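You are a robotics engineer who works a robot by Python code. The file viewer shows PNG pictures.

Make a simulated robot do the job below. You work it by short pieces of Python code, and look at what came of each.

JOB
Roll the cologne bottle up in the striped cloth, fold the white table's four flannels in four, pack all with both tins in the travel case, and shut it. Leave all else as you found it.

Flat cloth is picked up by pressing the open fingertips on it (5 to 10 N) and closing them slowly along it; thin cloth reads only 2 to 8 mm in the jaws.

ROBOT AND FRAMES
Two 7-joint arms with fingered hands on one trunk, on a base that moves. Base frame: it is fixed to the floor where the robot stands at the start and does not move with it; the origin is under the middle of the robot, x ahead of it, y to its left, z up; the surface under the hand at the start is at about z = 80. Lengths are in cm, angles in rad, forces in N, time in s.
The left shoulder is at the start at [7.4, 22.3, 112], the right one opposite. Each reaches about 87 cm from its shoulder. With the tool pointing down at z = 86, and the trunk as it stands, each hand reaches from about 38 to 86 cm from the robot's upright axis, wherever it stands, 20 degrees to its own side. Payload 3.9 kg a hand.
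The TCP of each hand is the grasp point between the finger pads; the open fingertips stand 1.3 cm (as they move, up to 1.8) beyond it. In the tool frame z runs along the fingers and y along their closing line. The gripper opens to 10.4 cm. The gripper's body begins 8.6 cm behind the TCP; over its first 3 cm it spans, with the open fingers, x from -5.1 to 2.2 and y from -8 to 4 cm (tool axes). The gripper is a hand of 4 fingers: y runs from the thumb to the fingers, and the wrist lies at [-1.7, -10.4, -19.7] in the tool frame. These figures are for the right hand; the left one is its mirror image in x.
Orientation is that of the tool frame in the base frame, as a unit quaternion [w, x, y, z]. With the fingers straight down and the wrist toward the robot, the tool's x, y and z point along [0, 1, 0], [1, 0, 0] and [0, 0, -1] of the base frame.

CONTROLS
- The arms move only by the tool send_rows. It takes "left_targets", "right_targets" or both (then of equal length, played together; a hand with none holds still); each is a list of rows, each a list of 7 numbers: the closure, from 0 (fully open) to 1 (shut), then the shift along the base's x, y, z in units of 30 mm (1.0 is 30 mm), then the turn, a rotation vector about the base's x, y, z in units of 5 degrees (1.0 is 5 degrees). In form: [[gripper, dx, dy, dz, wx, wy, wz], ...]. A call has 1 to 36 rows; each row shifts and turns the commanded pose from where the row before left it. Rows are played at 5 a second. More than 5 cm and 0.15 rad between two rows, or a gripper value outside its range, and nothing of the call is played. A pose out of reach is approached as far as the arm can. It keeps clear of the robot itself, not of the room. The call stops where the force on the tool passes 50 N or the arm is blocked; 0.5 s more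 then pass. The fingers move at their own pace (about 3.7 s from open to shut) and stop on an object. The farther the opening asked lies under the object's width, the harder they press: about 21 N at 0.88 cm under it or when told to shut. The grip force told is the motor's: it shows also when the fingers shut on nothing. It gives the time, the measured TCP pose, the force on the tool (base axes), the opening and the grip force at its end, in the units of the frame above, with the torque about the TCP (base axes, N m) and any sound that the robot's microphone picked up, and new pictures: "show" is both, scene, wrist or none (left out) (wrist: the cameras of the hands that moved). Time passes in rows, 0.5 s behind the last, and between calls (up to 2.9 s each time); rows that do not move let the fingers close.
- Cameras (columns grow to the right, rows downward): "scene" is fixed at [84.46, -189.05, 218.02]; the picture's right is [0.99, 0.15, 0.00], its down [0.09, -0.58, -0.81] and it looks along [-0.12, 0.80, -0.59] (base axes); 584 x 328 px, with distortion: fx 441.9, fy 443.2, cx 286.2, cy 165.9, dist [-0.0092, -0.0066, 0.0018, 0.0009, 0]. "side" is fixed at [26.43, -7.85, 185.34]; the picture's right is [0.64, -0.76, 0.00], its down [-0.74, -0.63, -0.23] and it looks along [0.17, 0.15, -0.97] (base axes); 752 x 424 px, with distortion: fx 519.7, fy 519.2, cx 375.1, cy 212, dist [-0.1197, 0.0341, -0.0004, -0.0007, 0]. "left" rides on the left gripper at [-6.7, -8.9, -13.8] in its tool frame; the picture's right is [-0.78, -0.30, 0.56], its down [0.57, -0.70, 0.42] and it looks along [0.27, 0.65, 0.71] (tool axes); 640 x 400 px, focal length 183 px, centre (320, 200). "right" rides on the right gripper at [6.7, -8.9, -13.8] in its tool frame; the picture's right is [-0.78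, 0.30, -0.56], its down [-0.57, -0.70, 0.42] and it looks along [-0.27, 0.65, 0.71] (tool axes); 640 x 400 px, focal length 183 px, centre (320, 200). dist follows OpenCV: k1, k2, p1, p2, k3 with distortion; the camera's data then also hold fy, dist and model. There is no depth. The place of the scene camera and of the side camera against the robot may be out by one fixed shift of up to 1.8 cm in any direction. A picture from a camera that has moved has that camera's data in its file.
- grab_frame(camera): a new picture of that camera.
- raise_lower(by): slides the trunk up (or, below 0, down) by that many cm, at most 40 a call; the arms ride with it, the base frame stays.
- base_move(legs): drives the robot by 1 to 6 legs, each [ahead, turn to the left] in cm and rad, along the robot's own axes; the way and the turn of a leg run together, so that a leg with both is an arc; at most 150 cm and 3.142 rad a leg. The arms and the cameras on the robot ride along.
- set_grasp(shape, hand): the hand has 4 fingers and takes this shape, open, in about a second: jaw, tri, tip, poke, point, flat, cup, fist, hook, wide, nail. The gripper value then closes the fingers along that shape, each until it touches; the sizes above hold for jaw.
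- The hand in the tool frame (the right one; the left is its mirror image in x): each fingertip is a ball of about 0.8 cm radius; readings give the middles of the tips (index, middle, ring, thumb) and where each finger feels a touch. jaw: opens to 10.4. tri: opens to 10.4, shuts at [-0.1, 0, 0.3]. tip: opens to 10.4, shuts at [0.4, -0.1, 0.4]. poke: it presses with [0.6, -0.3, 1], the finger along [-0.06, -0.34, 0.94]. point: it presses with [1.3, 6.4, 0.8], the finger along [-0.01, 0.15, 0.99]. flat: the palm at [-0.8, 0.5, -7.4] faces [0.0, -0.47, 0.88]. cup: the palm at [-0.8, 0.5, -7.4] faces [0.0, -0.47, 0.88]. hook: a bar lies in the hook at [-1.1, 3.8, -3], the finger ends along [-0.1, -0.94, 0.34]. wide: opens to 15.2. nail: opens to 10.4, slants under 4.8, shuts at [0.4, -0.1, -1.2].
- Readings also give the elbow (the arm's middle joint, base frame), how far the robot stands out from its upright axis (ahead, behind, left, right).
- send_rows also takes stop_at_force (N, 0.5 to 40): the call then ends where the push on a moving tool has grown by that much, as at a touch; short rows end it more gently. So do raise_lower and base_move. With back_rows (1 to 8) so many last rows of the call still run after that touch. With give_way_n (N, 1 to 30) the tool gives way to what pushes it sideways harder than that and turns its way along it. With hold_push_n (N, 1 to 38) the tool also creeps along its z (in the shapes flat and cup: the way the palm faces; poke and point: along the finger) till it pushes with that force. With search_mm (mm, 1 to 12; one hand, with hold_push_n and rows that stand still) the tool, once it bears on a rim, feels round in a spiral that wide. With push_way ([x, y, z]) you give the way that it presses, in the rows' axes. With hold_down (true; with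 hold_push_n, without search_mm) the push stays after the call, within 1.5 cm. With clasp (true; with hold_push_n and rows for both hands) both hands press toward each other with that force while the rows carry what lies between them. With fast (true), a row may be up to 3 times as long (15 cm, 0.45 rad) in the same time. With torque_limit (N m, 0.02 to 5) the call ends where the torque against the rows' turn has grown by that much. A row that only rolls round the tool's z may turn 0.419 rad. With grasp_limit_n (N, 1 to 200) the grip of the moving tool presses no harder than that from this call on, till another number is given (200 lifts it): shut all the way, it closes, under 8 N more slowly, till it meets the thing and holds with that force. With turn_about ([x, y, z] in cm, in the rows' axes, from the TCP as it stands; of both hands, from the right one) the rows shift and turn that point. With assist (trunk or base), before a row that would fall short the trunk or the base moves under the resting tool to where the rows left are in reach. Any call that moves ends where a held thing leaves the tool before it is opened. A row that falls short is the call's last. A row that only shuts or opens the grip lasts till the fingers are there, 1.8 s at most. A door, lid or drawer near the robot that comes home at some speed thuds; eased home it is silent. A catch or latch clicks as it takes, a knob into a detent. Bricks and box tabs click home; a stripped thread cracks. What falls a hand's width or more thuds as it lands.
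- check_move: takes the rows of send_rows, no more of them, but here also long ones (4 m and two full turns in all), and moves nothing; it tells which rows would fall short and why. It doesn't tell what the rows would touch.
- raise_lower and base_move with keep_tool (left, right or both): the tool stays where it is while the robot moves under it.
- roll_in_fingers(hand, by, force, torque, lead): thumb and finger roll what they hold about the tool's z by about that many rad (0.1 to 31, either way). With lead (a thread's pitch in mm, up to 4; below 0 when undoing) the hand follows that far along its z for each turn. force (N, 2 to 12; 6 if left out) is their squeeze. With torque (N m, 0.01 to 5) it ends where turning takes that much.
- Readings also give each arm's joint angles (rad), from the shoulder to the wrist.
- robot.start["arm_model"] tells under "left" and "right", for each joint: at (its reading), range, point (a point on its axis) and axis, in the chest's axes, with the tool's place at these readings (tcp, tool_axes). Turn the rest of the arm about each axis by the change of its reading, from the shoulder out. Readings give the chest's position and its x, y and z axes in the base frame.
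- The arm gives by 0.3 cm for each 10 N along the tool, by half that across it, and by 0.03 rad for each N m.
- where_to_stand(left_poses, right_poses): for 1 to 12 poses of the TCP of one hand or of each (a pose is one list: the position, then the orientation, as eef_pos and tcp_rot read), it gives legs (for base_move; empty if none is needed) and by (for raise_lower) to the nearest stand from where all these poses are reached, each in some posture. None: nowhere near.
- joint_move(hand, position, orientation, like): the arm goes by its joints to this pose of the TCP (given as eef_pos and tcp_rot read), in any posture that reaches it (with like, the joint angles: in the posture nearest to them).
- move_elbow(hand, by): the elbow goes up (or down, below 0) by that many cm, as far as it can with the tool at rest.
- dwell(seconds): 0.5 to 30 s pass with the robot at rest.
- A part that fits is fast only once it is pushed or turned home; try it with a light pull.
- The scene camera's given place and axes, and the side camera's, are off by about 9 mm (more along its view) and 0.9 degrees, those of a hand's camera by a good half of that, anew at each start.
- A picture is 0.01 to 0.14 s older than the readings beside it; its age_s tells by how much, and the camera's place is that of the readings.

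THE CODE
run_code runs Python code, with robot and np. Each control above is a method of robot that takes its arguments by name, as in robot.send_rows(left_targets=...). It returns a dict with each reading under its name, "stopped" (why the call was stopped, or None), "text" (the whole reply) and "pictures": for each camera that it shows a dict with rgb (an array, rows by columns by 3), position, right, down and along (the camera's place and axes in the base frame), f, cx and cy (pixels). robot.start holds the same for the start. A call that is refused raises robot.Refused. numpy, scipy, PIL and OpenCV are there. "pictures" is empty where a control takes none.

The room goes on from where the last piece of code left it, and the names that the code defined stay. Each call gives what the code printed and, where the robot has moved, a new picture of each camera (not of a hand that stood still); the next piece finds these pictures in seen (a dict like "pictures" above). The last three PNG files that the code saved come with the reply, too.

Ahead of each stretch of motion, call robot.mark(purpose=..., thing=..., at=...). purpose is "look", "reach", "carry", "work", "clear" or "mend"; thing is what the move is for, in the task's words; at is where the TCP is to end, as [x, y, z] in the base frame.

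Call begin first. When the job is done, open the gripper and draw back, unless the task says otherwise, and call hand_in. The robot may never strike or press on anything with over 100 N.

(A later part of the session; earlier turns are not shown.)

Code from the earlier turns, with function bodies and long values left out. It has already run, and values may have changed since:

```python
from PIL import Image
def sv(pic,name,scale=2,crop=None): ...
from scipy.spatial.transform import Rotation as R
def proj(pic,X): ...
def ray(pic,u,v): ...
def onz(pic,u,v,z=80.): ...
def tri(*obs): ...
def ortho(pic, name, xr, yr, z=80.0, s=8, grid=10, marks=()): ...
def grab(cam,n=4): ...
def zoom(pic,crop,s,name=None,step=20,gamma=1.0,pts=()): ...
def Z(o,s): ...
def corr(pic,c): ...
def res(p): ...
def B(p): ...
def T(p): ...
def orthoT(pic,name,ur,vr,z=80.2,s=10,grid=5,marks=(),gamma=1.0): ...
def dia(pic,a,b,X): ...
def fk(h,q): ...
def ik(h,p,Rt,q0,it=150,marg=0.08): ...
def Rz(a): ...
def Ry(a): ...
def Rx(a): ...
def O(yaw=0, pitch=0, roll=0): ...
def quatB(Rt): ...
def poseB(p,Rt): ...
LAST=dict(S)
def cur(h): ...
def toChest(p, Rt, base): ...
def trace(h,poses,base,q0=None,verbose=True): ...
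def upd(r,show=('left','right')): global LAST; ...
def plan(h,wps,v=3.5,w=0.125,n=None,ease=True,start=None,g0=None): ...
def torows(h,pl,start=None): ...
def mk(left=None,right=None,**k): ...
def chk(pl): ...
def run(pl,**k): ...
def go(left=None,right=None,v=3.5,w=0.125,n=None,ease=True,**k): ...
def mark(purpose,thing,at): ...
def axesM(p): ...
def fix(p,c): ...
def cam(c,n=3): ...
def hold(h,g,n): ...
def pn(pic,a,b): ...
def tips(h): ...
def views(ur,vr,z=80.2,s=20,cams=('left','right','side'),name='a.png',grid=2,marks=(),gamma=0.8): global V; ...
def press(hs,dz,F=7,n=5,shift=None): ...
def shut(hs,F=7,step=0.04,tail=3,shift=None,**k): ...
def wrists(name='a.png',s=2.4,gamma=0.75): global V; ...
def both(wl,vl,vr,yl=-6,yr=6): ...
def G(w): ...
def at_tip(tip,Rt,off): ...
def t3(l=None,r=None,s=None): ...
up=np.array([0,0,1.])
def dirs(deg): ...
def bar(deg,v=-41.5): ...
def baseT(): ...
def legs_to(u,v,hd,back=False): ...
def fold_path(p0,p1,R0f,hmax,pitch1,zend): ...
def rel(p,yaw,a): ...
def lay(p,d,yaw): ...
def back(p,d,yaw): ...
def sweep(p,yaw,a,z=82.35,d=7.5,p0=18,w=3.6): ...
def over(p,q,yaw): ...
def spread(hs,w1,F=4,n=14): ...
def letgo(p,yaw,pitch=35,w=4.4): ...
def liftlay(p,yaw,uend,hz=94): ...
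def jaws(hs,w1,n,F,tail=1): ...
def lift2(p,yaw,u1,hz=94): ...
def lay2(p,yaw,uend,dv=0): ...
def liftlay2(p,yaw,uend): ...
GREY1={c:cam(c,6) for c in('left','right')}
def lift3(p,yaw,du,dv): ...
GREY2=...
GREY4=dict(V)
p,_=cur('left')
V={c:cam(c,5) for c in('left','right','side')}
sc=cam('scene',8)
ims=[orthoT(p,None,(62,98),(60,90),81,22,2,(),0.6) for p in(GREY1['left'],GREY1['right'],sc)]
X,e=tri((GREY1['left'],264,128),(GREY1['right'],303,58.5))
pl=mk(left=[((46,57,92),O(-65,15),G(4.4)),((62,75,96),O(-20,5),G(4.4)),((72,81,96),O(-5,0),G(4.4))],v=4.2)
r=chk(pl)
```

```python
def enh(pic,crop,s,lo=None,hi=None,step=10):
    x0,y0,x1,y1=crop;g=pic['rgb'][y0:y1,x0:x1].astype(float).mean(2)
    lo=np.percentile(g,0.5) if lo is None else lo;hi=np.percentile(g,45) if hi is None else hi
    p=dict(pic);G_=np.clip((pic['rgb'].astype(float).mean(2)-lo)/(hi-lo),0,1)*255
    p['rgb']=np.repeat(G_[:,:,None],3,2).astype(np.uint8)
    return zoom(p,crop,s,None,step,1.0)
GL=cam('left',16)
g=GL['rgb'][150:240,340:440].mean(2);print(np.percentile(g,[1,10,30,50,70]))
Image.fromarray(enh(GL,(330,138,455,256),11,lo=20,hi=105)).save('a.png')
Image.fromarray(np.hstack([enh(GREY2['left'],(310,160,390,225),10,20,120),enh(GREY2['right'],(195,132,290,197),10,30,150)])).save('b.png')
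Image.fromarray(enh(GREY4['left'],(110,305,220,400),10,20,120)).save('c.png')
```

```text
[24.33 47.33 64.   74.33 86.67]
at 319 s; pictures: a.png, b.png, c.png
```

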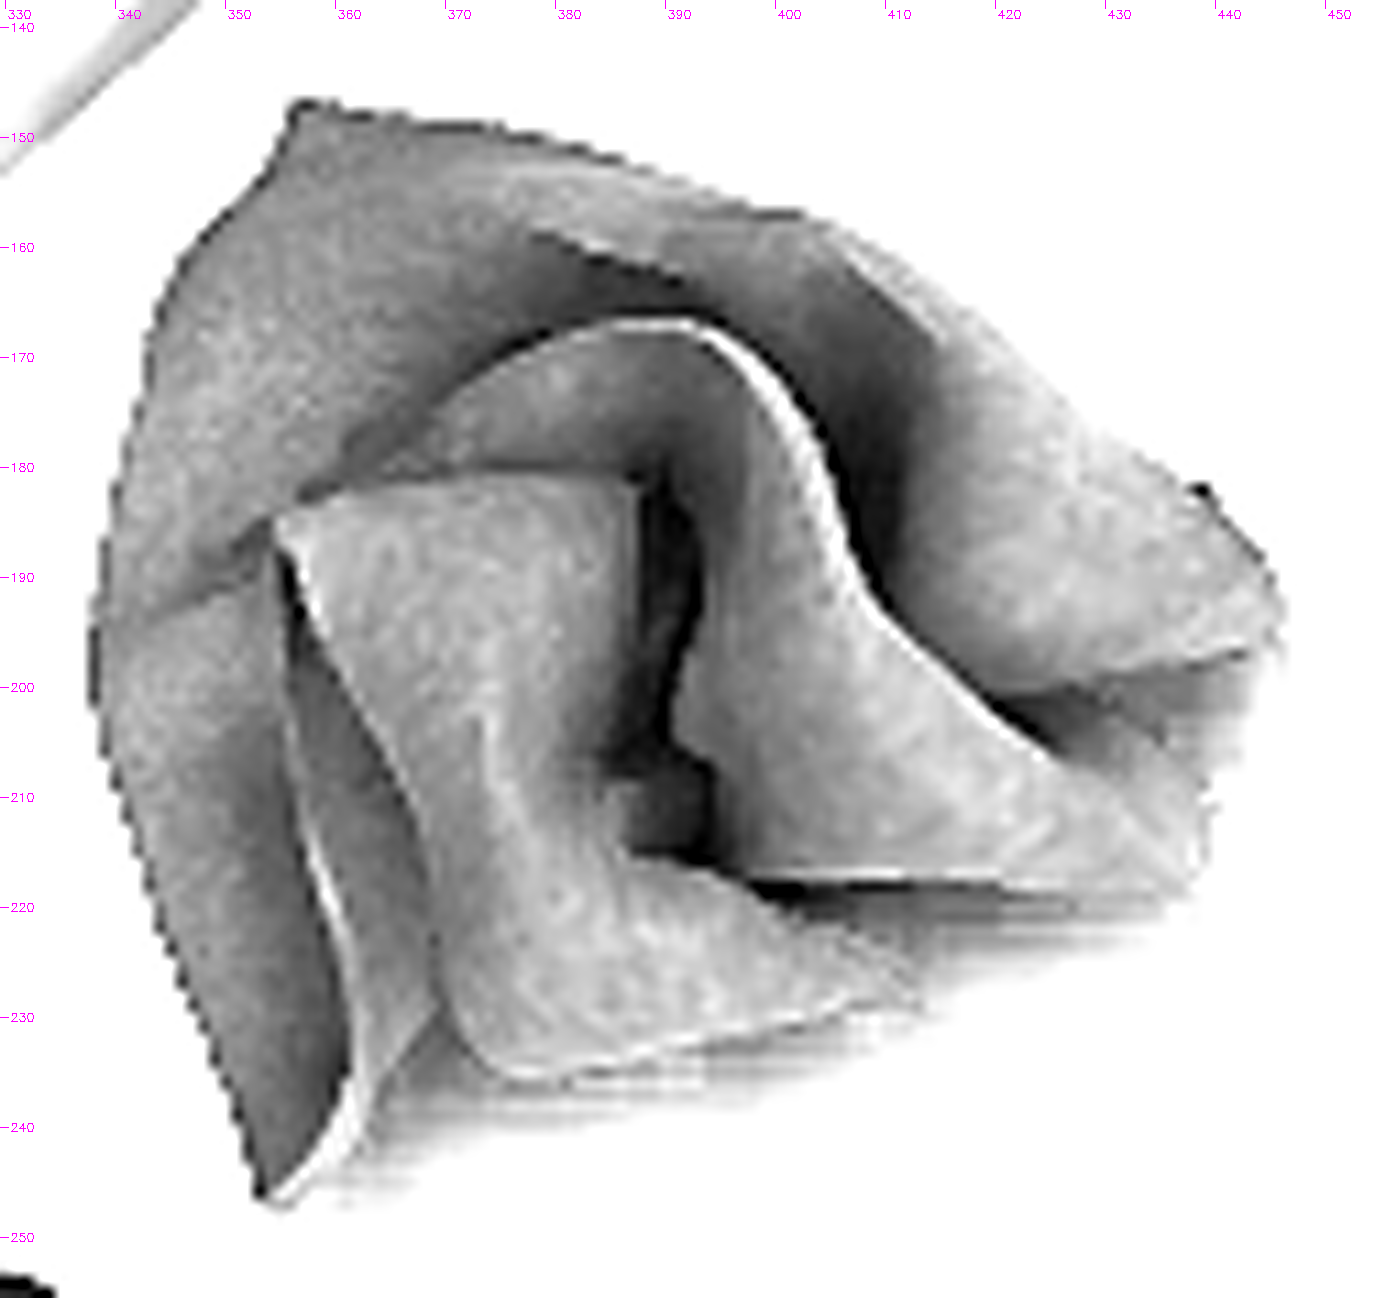

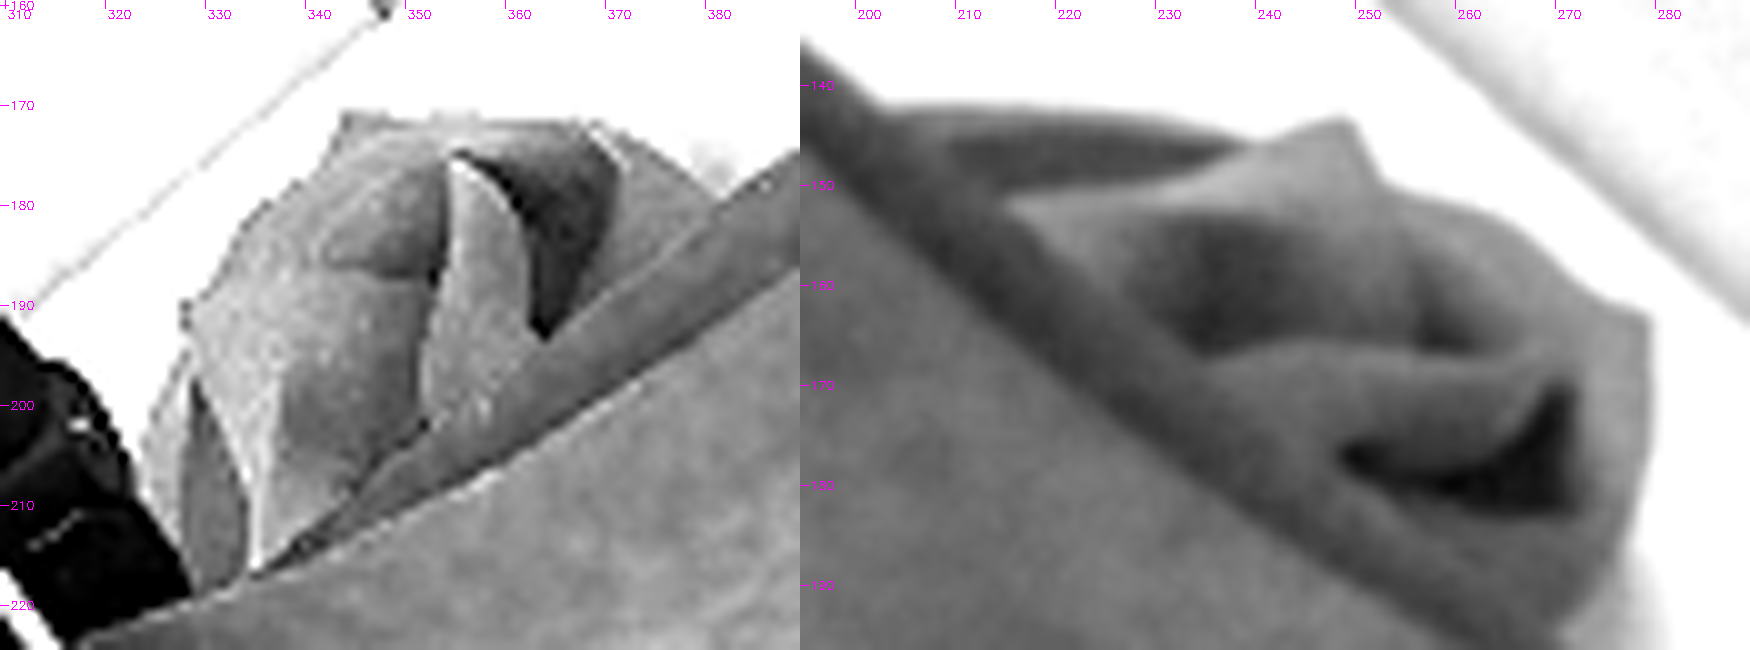

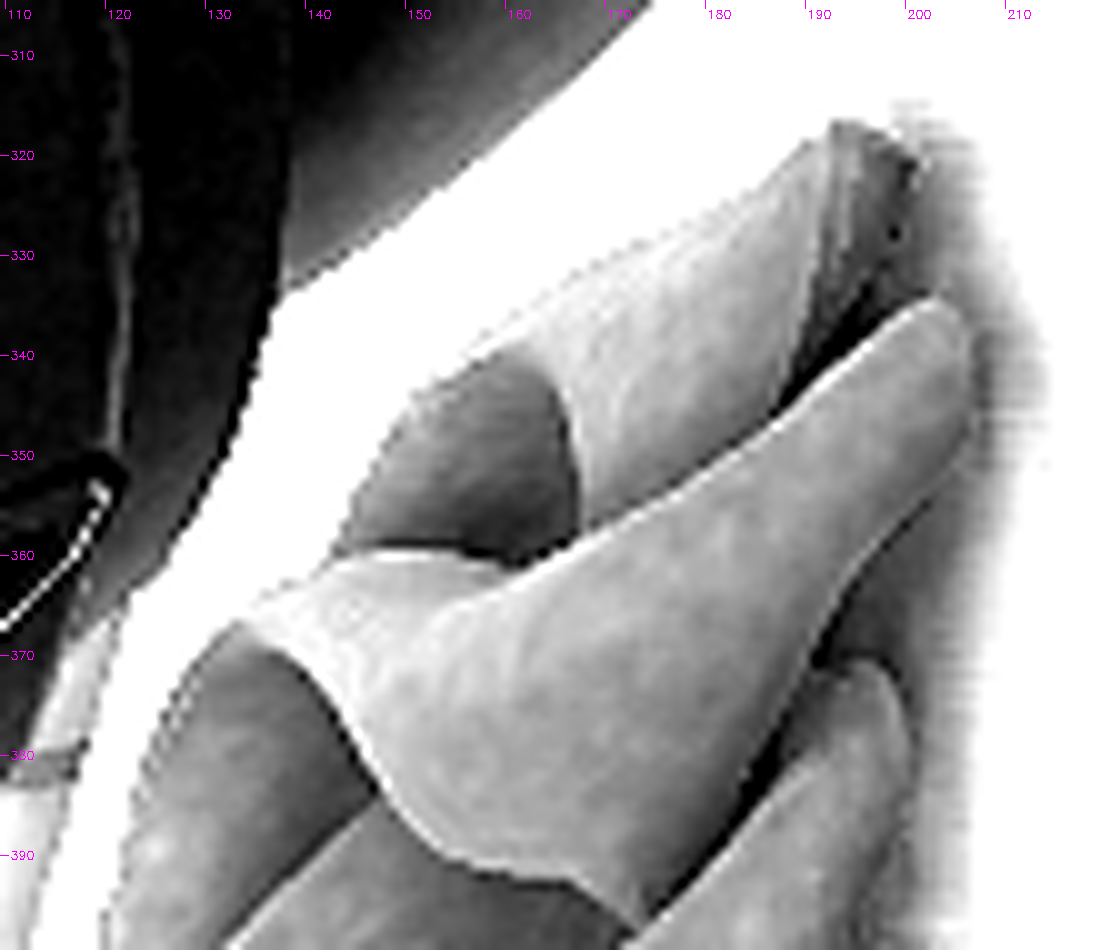

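```python
def tt(*o):
    X,e=tri(*o);return T(X),e
print('B',tt((GL,354.7,185),(GREY1['left'],266.5,80.5),(GREY1['right'],349.5,63),(sc,318.3,85.7),(GREY2['right'],249,143.5)))
print('B2',tt((GL,354.7,185),(GREY1['left'],266.5,80.5)))
print('A',tt((GL,353.5,246.5),(GREY1['left'],264,128),(GREY1['right'],303,58.5)))
print('C',tt((GL,356.5,146.5),(GREY2['left'],344,171),(GREY2['right'],279.5,163)))
print('E1',tt((GL,387,181),(GREY1['left'],289,77)),tt((GL,387,181),(GREY2['left'],352,188)))
print('E2',tt((GL,372,232),(GREY1['left'],277,114),(GREY1['right'],316.5,76)))
print('valley',tt((GL,386,215),(GREY1['left'],284,95.5)))
for y in(0,20,35):
  for pt in (10,20):
    o=trace('left',[((81.8,75.6,88),O(y,pt)),((81.8,75.6,84.5),O(y,pt))],baseT(),verbose=False);print(y,pt,o[-1][0],round(o[-1][1],3))
```

```text
B (array([82.42, 75.97, 85.46]), [0.18, 0.35, 0.54, 0.46, 0.07])
B2 (array([82.35, 75.77, 85.72]), [0.06, 0.06])
A (array([75.44, 82.31, 81.97]), [0.18, 0.12, 0.3])
C (array([93.79, 70.45, 81.57]), [0.1, 0.25, 0.25])
E1 (array([80.48, 71.61, 83.65]), [0.13, 0.13]) (array([80.85, 71.36, 83.15]), [0.04, 0.04])
E2 (array([75.68, 78.5 , 81.78]), [0.16, 0.26, 0.41])
valley (array([75.95, 74.96, 83.36]), [0.07, 0.07])
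0 10 [ 0.73  0.75 -0.69  1.02  0.51 -0.72  0.75] 0.0
0 20 [ 0.6   0.72 -0.61  1.09  0.18 -0.58  0.95] 0.0
20 10 [ 0.79  0.68 -0.77  0.95  0.28 -0.93  1.2 ] 0.0
20 20 [ 0.69  0.66 -0.73  1.01 -0.03 -0.87  1.38] 0.0
35 10 [ 0.89  0.6  -0.85  0.81  0.24 -1.08  1.44] 0.0
35 20 [ 0.81  0.58 -0.83  0.86 -0.03 -1.08  1.59] 0.0
at 319 s; pictures: none, as the robot has not moved
```

```python
Rg=O(20,6)
pl=mk(left=[((79.5,76.5,91),O(12,6),G(3.4)),((81.4,75.35,88.2),Rg,G(3.0))],v=3)
p2={'left':plan('left',[((81.4,75.35,84.7),Rg,G(3.0))],start=pl['left'][-1][:2],g0=G(3))}
r=chk({'left':pl['left']+p2['left']})
if 'every row' in r['text']:
    mark('reach','grey flannel',(81.4,75.35,84.7))
    run(pl)
    GL2=cam('left',6)
    pts=[proj(GL2,B(x)) for x in[(82.4,75.9,85.55),*tips('left'),*(tips('left')-3.5*up)]]
    zoom(GL2,(240,140,480,340),6,'a.png',20,0.55,pts)
```

```text
8 rows: every row is in reach
left fingertips at the last pose, as now bent (base frame): [[64.7, 93.0, 84.6], [63.7, 94.7, 84.6], [62.5, 96.5, 84.9], [59.3, 90.5, 84.1]]
t 321.1 stopped: None
  left [81.43 75.28 88.21] z [ 0.1   0.04 -0.99] y [0.93 0.34 0.11] F [0.38 0.32 0.2 ] w 2.91 gf 0.1 elb [ 36.04  83.96 107.7 ]
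   > left joints allow a turn about the tool's z of: [1.047, -0.698]
at 321 s; pictures: scene, left, side, a.png
```

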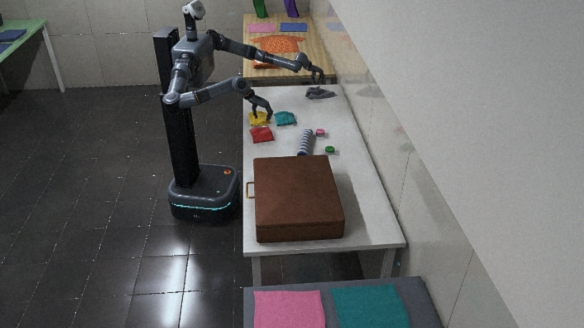

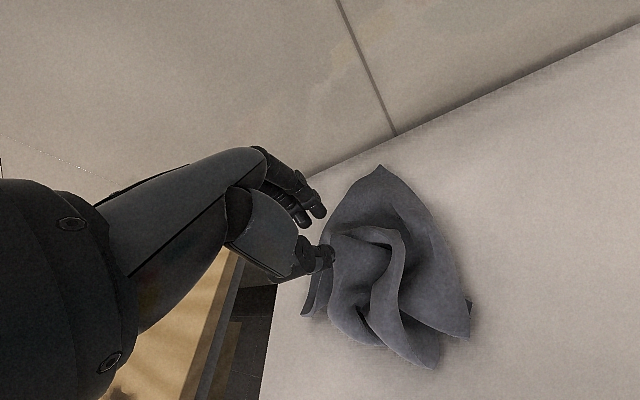

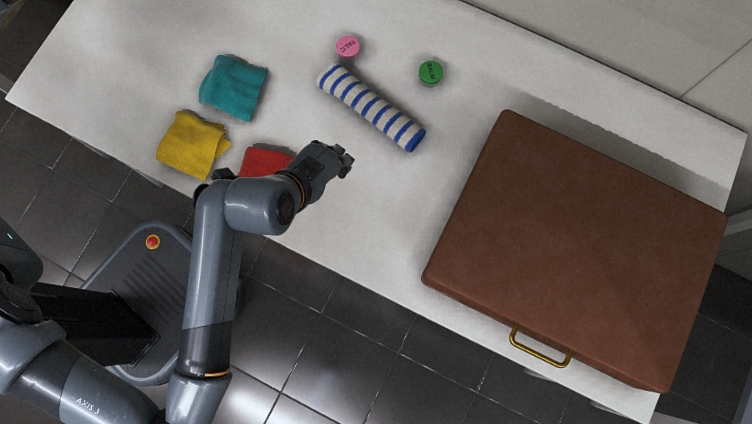

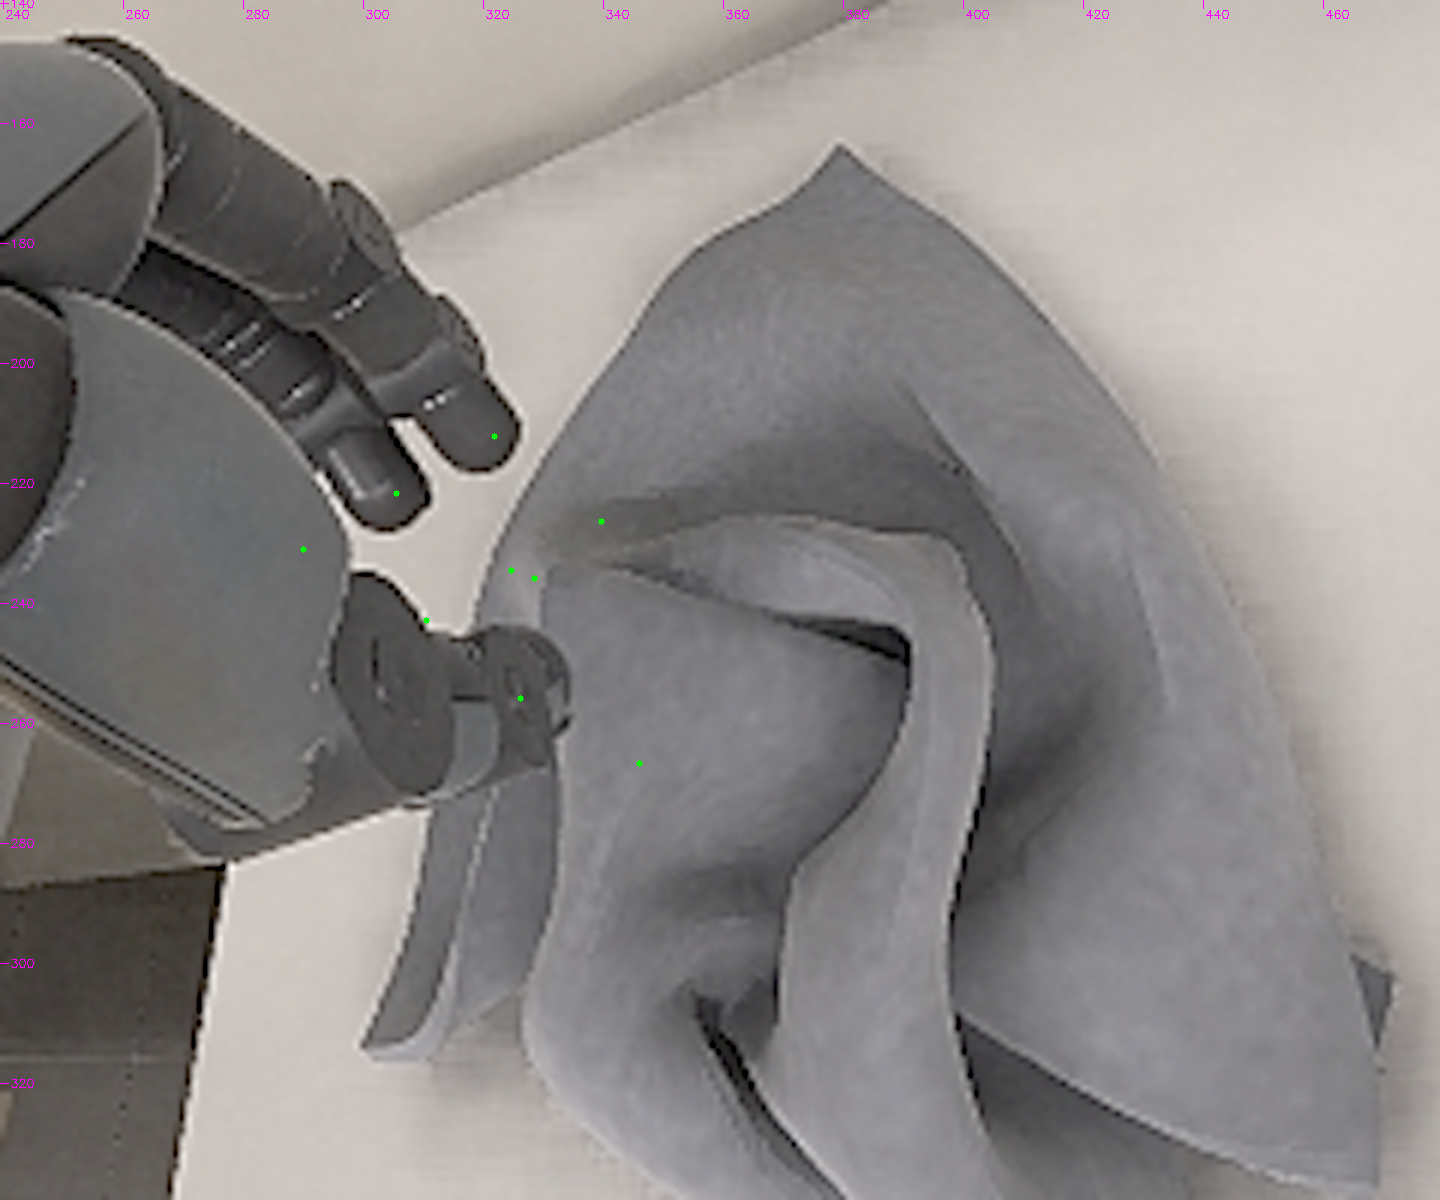

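```python
print('A',tt((GL,353.3,246.3),(GL2,300,314),(GREY1['left'],264,128)))
print('C',tt((GL,356.5,146.5),(GL2,379.6,163.6)))
print('pleat end',tt((GL,362.5,238),(GL2,313,312)))
print('Dtip',tt((GL,439.5,182),(GL2,472,302)),'Dfold',tt((GL,446,195),(GL2,469,337)))
ims=[orthoT(p,None,(70,86),(74,88),z,36,1,(),0.5) for z in(81,82.3) for p in(GL,GL2)]
Image.fromarray(np.hstack(ims)).save('a.png')
for y,pt,ro in((-55,10,0),(-50,10,0),(-45,10,0),(-55,10,8),(-55,10,15)):
    Rg=O(y,pt,0)@R.from_rotvec([0,np.radians(ro),0]).as_matrix()
    pl=mk(left=[((77,81,87),Rg,G(3)),((76.3,82.1,81.8),Rg,G(3))]);print(y,pt,ro,Rg[:,2]);chk(pl)
```

```text
A (array([75.61, 82.17, 81.84]), [0.03, 0.09, 0.06])
C (array([94.47, 70.39, 81.05]), [0.03, 0.03])
pleat end (array([75.8 , 80.14, 81.94]), [0.03, 0.03])
Dtip (array([76.63, 65.66, 80.42]), [0.03, 0.03]) Dfold (array([74.37, 66.61, 80.53]), [0.01, 0.01])
-55 10 0 [ 0.1  -0.14 -0.98]
15 rows: left hand would fall short: row 15 (row 15: the arm is stretched; short by 0.9 cm and 0.0 rad; the last pose is in reach with the trunk moved by -5.0 cm; with assist the robot looks for a place from which the rows are in reach)
left fingertips at the last pose, as now bent (base frame): [[56.2, 95.5, 81.8], [57.7, 96.9, 81.8], [58.9, 98.4, 82.1], [53.6, 99.0, 81.1]]
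-50 10 0 [ 0.11 -0.13 -0.98]
14 rows: every row is in reach
left fingertips at the last pose, as now bent (base frame): [[56.4, 95.5, 81.7], [57.7, 97.1, 81.8], [58.8, 98.7, 82.1], [53.5, 98.9, 81.1]]
-45 10 0 [ 0.12 -0.12 -0.98]
13 rows: every row is in reach
left fingertips at the last pose, as now bent (base frame): [[56.6, 95.7, 81.8], [57.7, 97.3, 81.8], [58.7, 99.1, 82.1], [53.4, 98.7, 81.1]]
-55 10 8 [ 0.21 -0.06 -0.98]
15 rows: every row is in reach
left fingertips at the last pose, as now bent (base frame): [[56.3, 95.5, 81.6], [57.6, 96.9, 81.9], [58.9, 98.4, 82.5], [53.6, 99.0, 81.1]]
-55 10 15 [ 0.31  0.01 -0.95]
15 rows: every row is in reach
left fingertips at the last pose, as now bent (base frame): [[56.3, 95.5, 81.5], [57.6, 97.0, 82.1], [58.8, 98.4, 82.9], [53.6, 99.1, 81.1]]
at 321 s; pictures: scene, side
```

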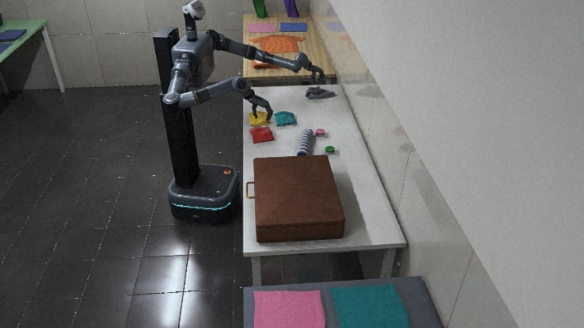

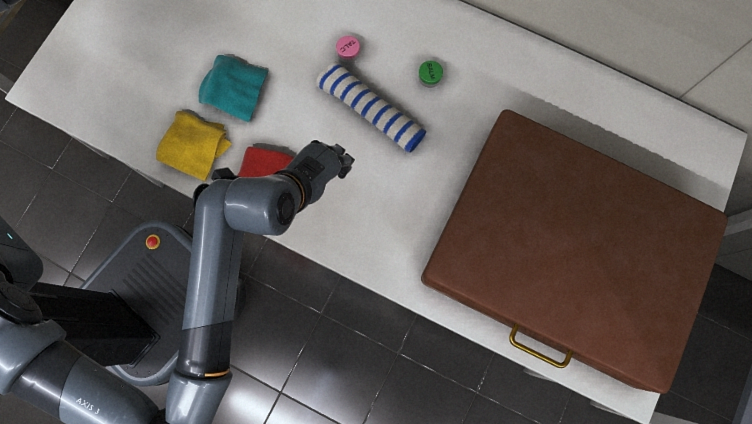

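```python
Rg=O(-52,10,0)@R.from_rotvec([0,np.radians(4),0]).as_matrix()
tg=np.array([76.45,81.9,81.8])
pl=mk(left=[((78.5,79.5,89),O(-15,8),G(3)),(tg+[0,0,5],Rg,G(3)),(tg+[0,0,3.2],Rg,G(3))],v=3)
r=chk(pl)
if 'every row' in r['text']:
    mark('reach','grey flannel',tg)
    run(pl)
    GL3=cam('left',6)
    tp=tips('left')-3.2*up;print(tp)
    pts=[proj(GL3,B(x)) for x in[(75.6,82.2,81.85),*tp]]
    zoom(GL3,(240,140,440,340),6,'a.png',20,0.55,pts)
    ims=[orthoT(p,None,(70,86),(74,88),81.8,40,1,[tuple(t[:2]) for t in tp],0.5) for p in(GL,GL2,GL3)]
    Image.fromarray(np.hstack(ims)).save('b.png')
```

```text
13 rows: every row is in reach
left fingertips at the last pose, as now bent (base frame): [[56.6, 95.4, 84.9], [57.9, 96.9, 85.1], [59.0, 98.5, 85.5], [53.7, 98.8, 84.3]]
t 324.2 stopped: None
  left [76.42 81.9  85.  ] z [ 0.17 -0.09 -0.98] y [ 0.61 -0.78  0.18] F [0.21 0.46 0.  ] w 3.04 gf 0.1 elb [ 33.69  90.46 109.88]
   > left joints allow a turn about the tool's z of: [0.175, -0.349]
[[77.08 79.47 81.79]
 [78.71 80.78 81.94]
 [80.17 82.07 82.32]
 [75.03 83.77 81.03]]
at 324 s; pictures: scene, left, side, a.png, b.png
```

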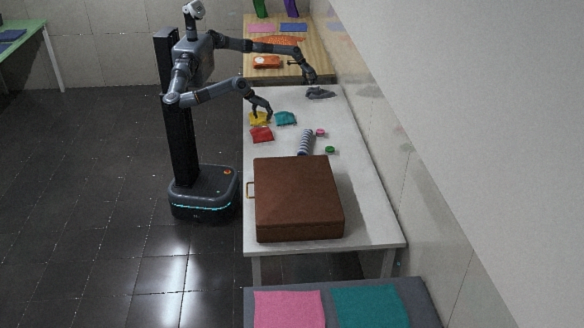

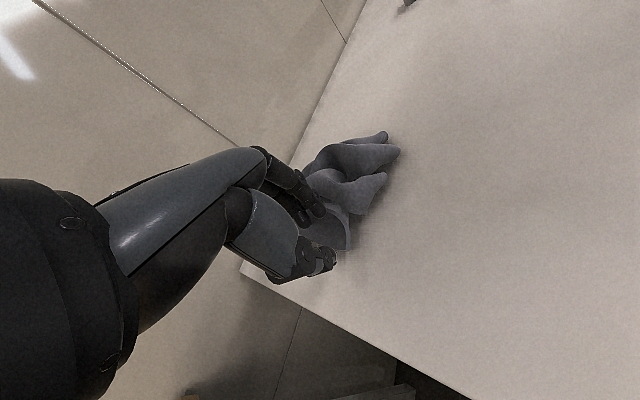

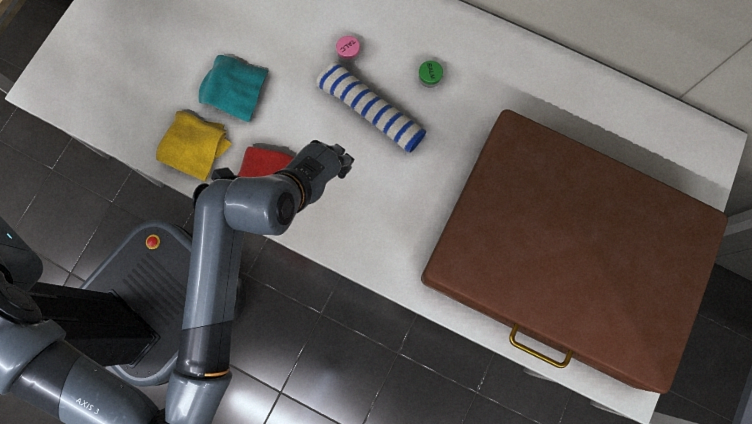

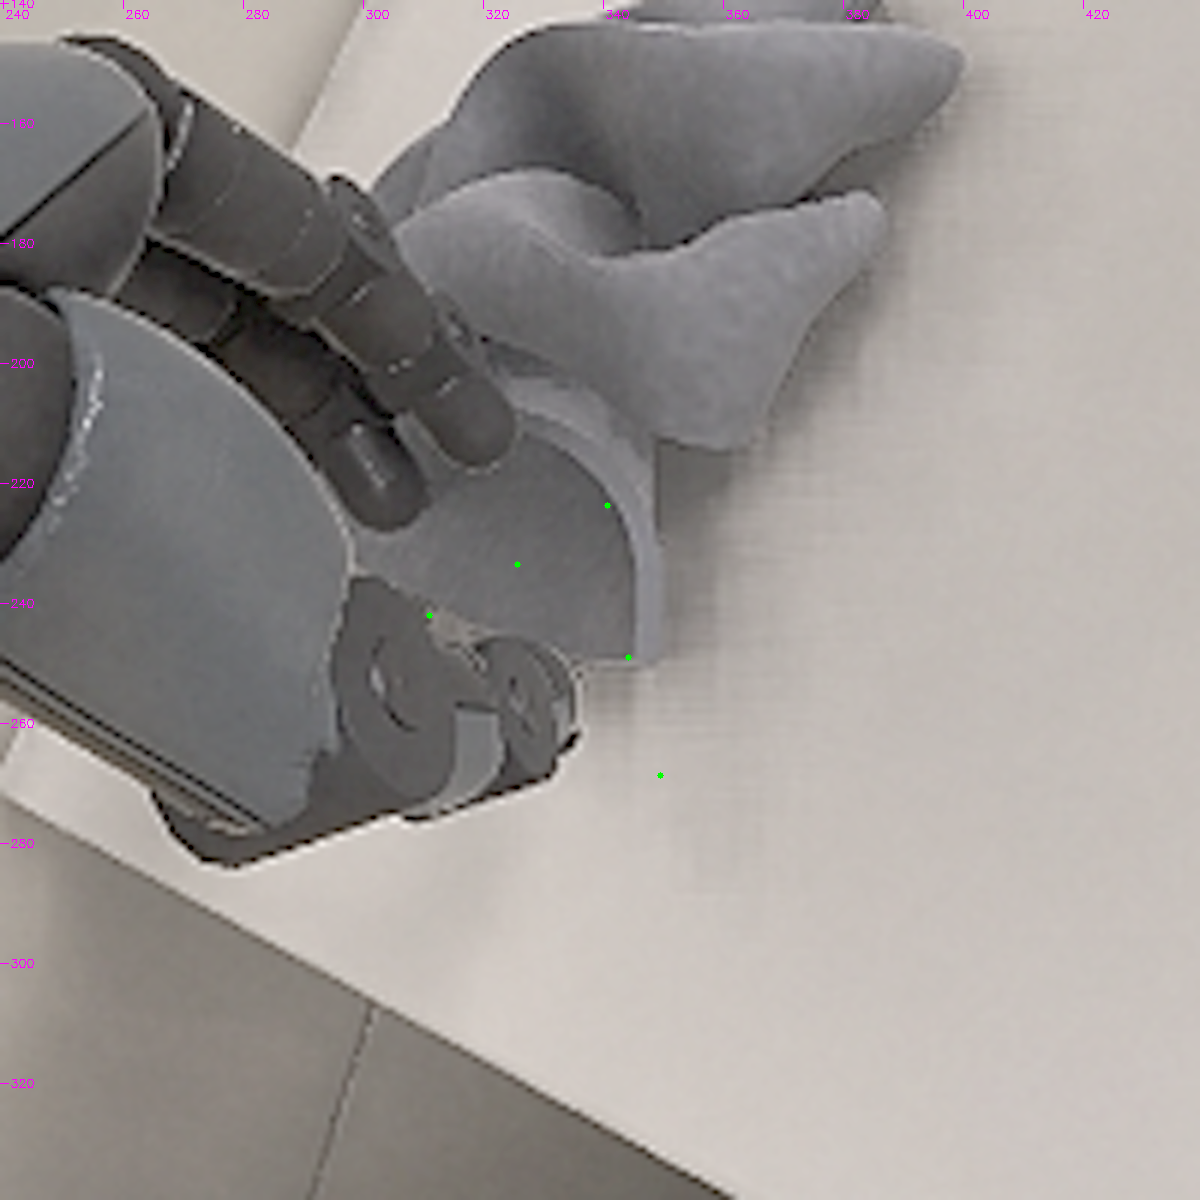

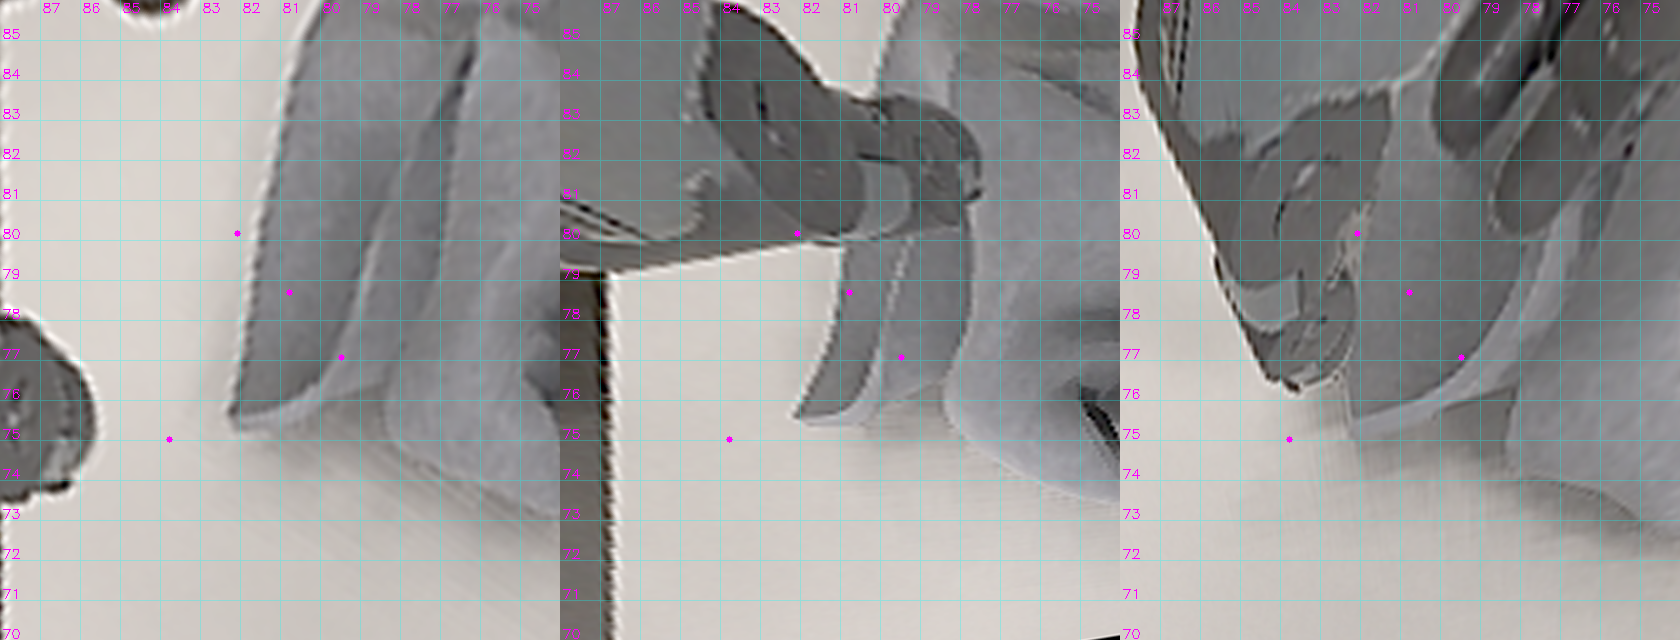

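```python
mark('work','grey flannel',(76.7,82.1,81.7))
press(('left',),3.25,F=4,n=1,shift={'left':(0.3,0.2,0)})
print(tips('left'))
shut(('left',),F=4,step=0.045,shift={'left':(0.0,0.06,0)})
print(tips('left'))
GL4=cam('left',6)
zoom(GL4,(240,120,460,320),6,'a.png',20,0.55)
```

```text
t 325.6 stopped: None
  left [76.85 82.12 81.67] z [ 0.16 -0.09 -0.98] y [ 0.61 -0.78  0.17] F [-2.34  1.38 10.3 ] w 3.1 gf 0.1 elb [ 35.45  87.05 109.41]
   > left_touch: [-, -, -, [-0.38, -2.68, 1.25]]
   > left joints allow a turn about the tool's z of: [0.0, -0.349]
[[77.51 79.69 81.64]
 [79.14 81.01 81.8 ]
 [80.6  82.3  82.19]
 [75.45 83.88 81.04]]
t 329.7 stopped: None
  left [76.87 82.11 81.27] z [ 0.17 -0.09 -0.98] y [ 0.61 -0.77  0.18] F [-0.16 -0.68  4.6 ] w 0.22 gf 20.8 elb [ 35.52  86.92 109.31]
   > left_mean force: [-0.02, -0.36, 4.48]
   > right_mean force: [-0.32, -0.03, 0.04]
   > left joints allow a turn about the tool's z of: [0.0, -0.349]
[[76.79 80.98 81.04]
 [78.2  82.22 81.23]
 [79.51 83.6  81.54]
 [76.99 82.   81.37]]
at 330 s; pictures: scene, left, side, a.png
```

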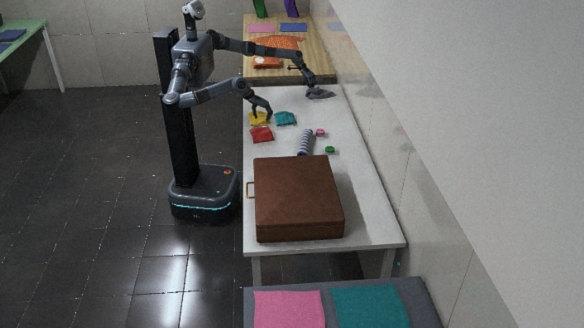

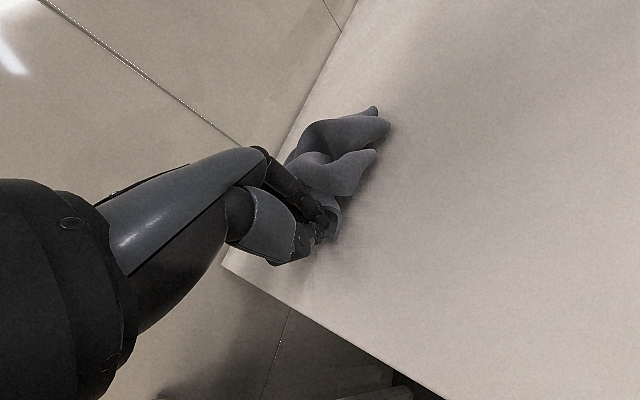

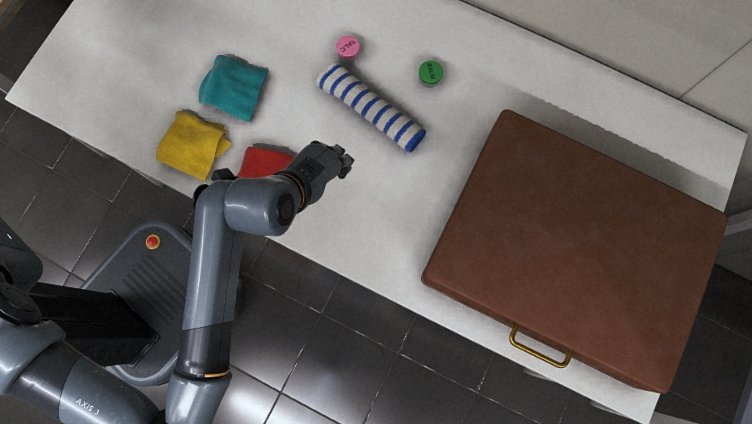

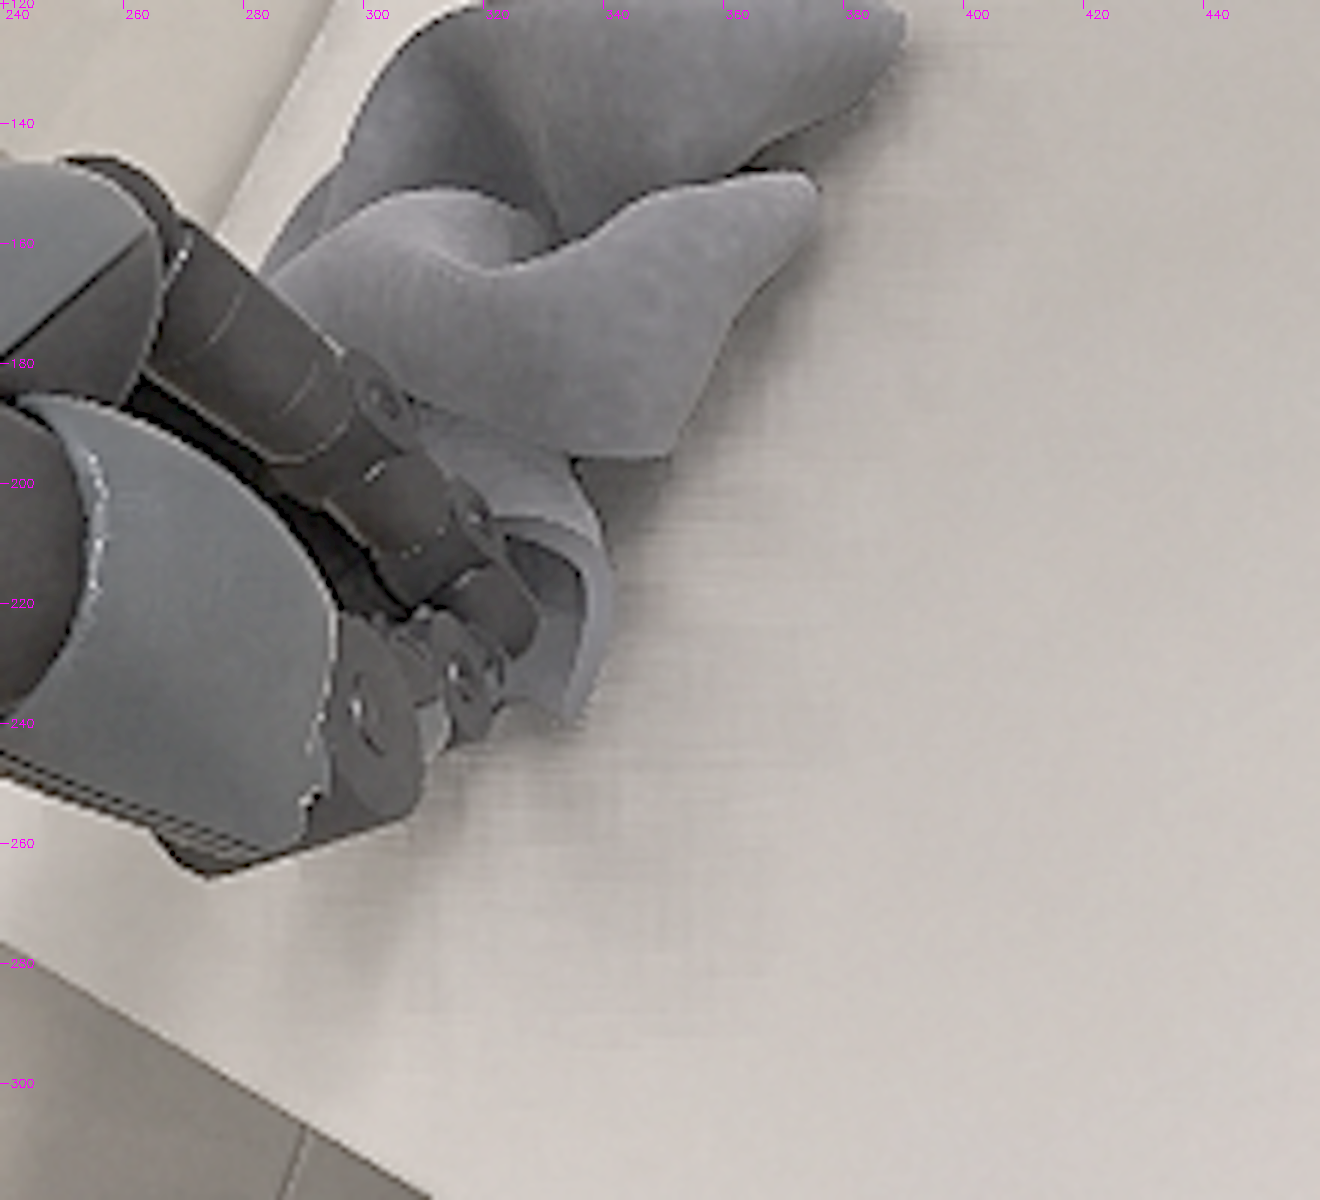

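```python
p,Rt=cur('left');print(p,LAST['left_grip_width'])
mark('work','grey flannel',p+[-0.5,0,3])
go(left=[(p+[-0.5,0,3.0],Rt,1)],v=1.5)
GL5=cam('left',6)
zoom(GL5,(240,120,460,320),6,'a.png',20,0.55)
sc=cam('scene',6);zoom(sc,(294,70,342,106),26,'b.png',5,0.7)
```

```text
[76.87 82.11 81.27] 0.22
t 330.7 stopped: stopped in row 3 (left hand): the held thing left the tool; the commanded pose is now the measured one
  left [76.47 82.22 83.36] z [ 0.16 -0.09 -0.98] y [ 0.61 -0.77  0.17] F [ 0.02  0.1  -0.1 ] w 0.16 gf 18.5 elb [ 34.02  89.34 109.29]
   > left joints allow a turn about the tool's z of: [0.175, -0.349]
   > stopped in row 3 (left hand): the held thing left the tool; the commanded pose is now the measured one
at 331 s; pictures: scene, left, side, a.png, b.png
```

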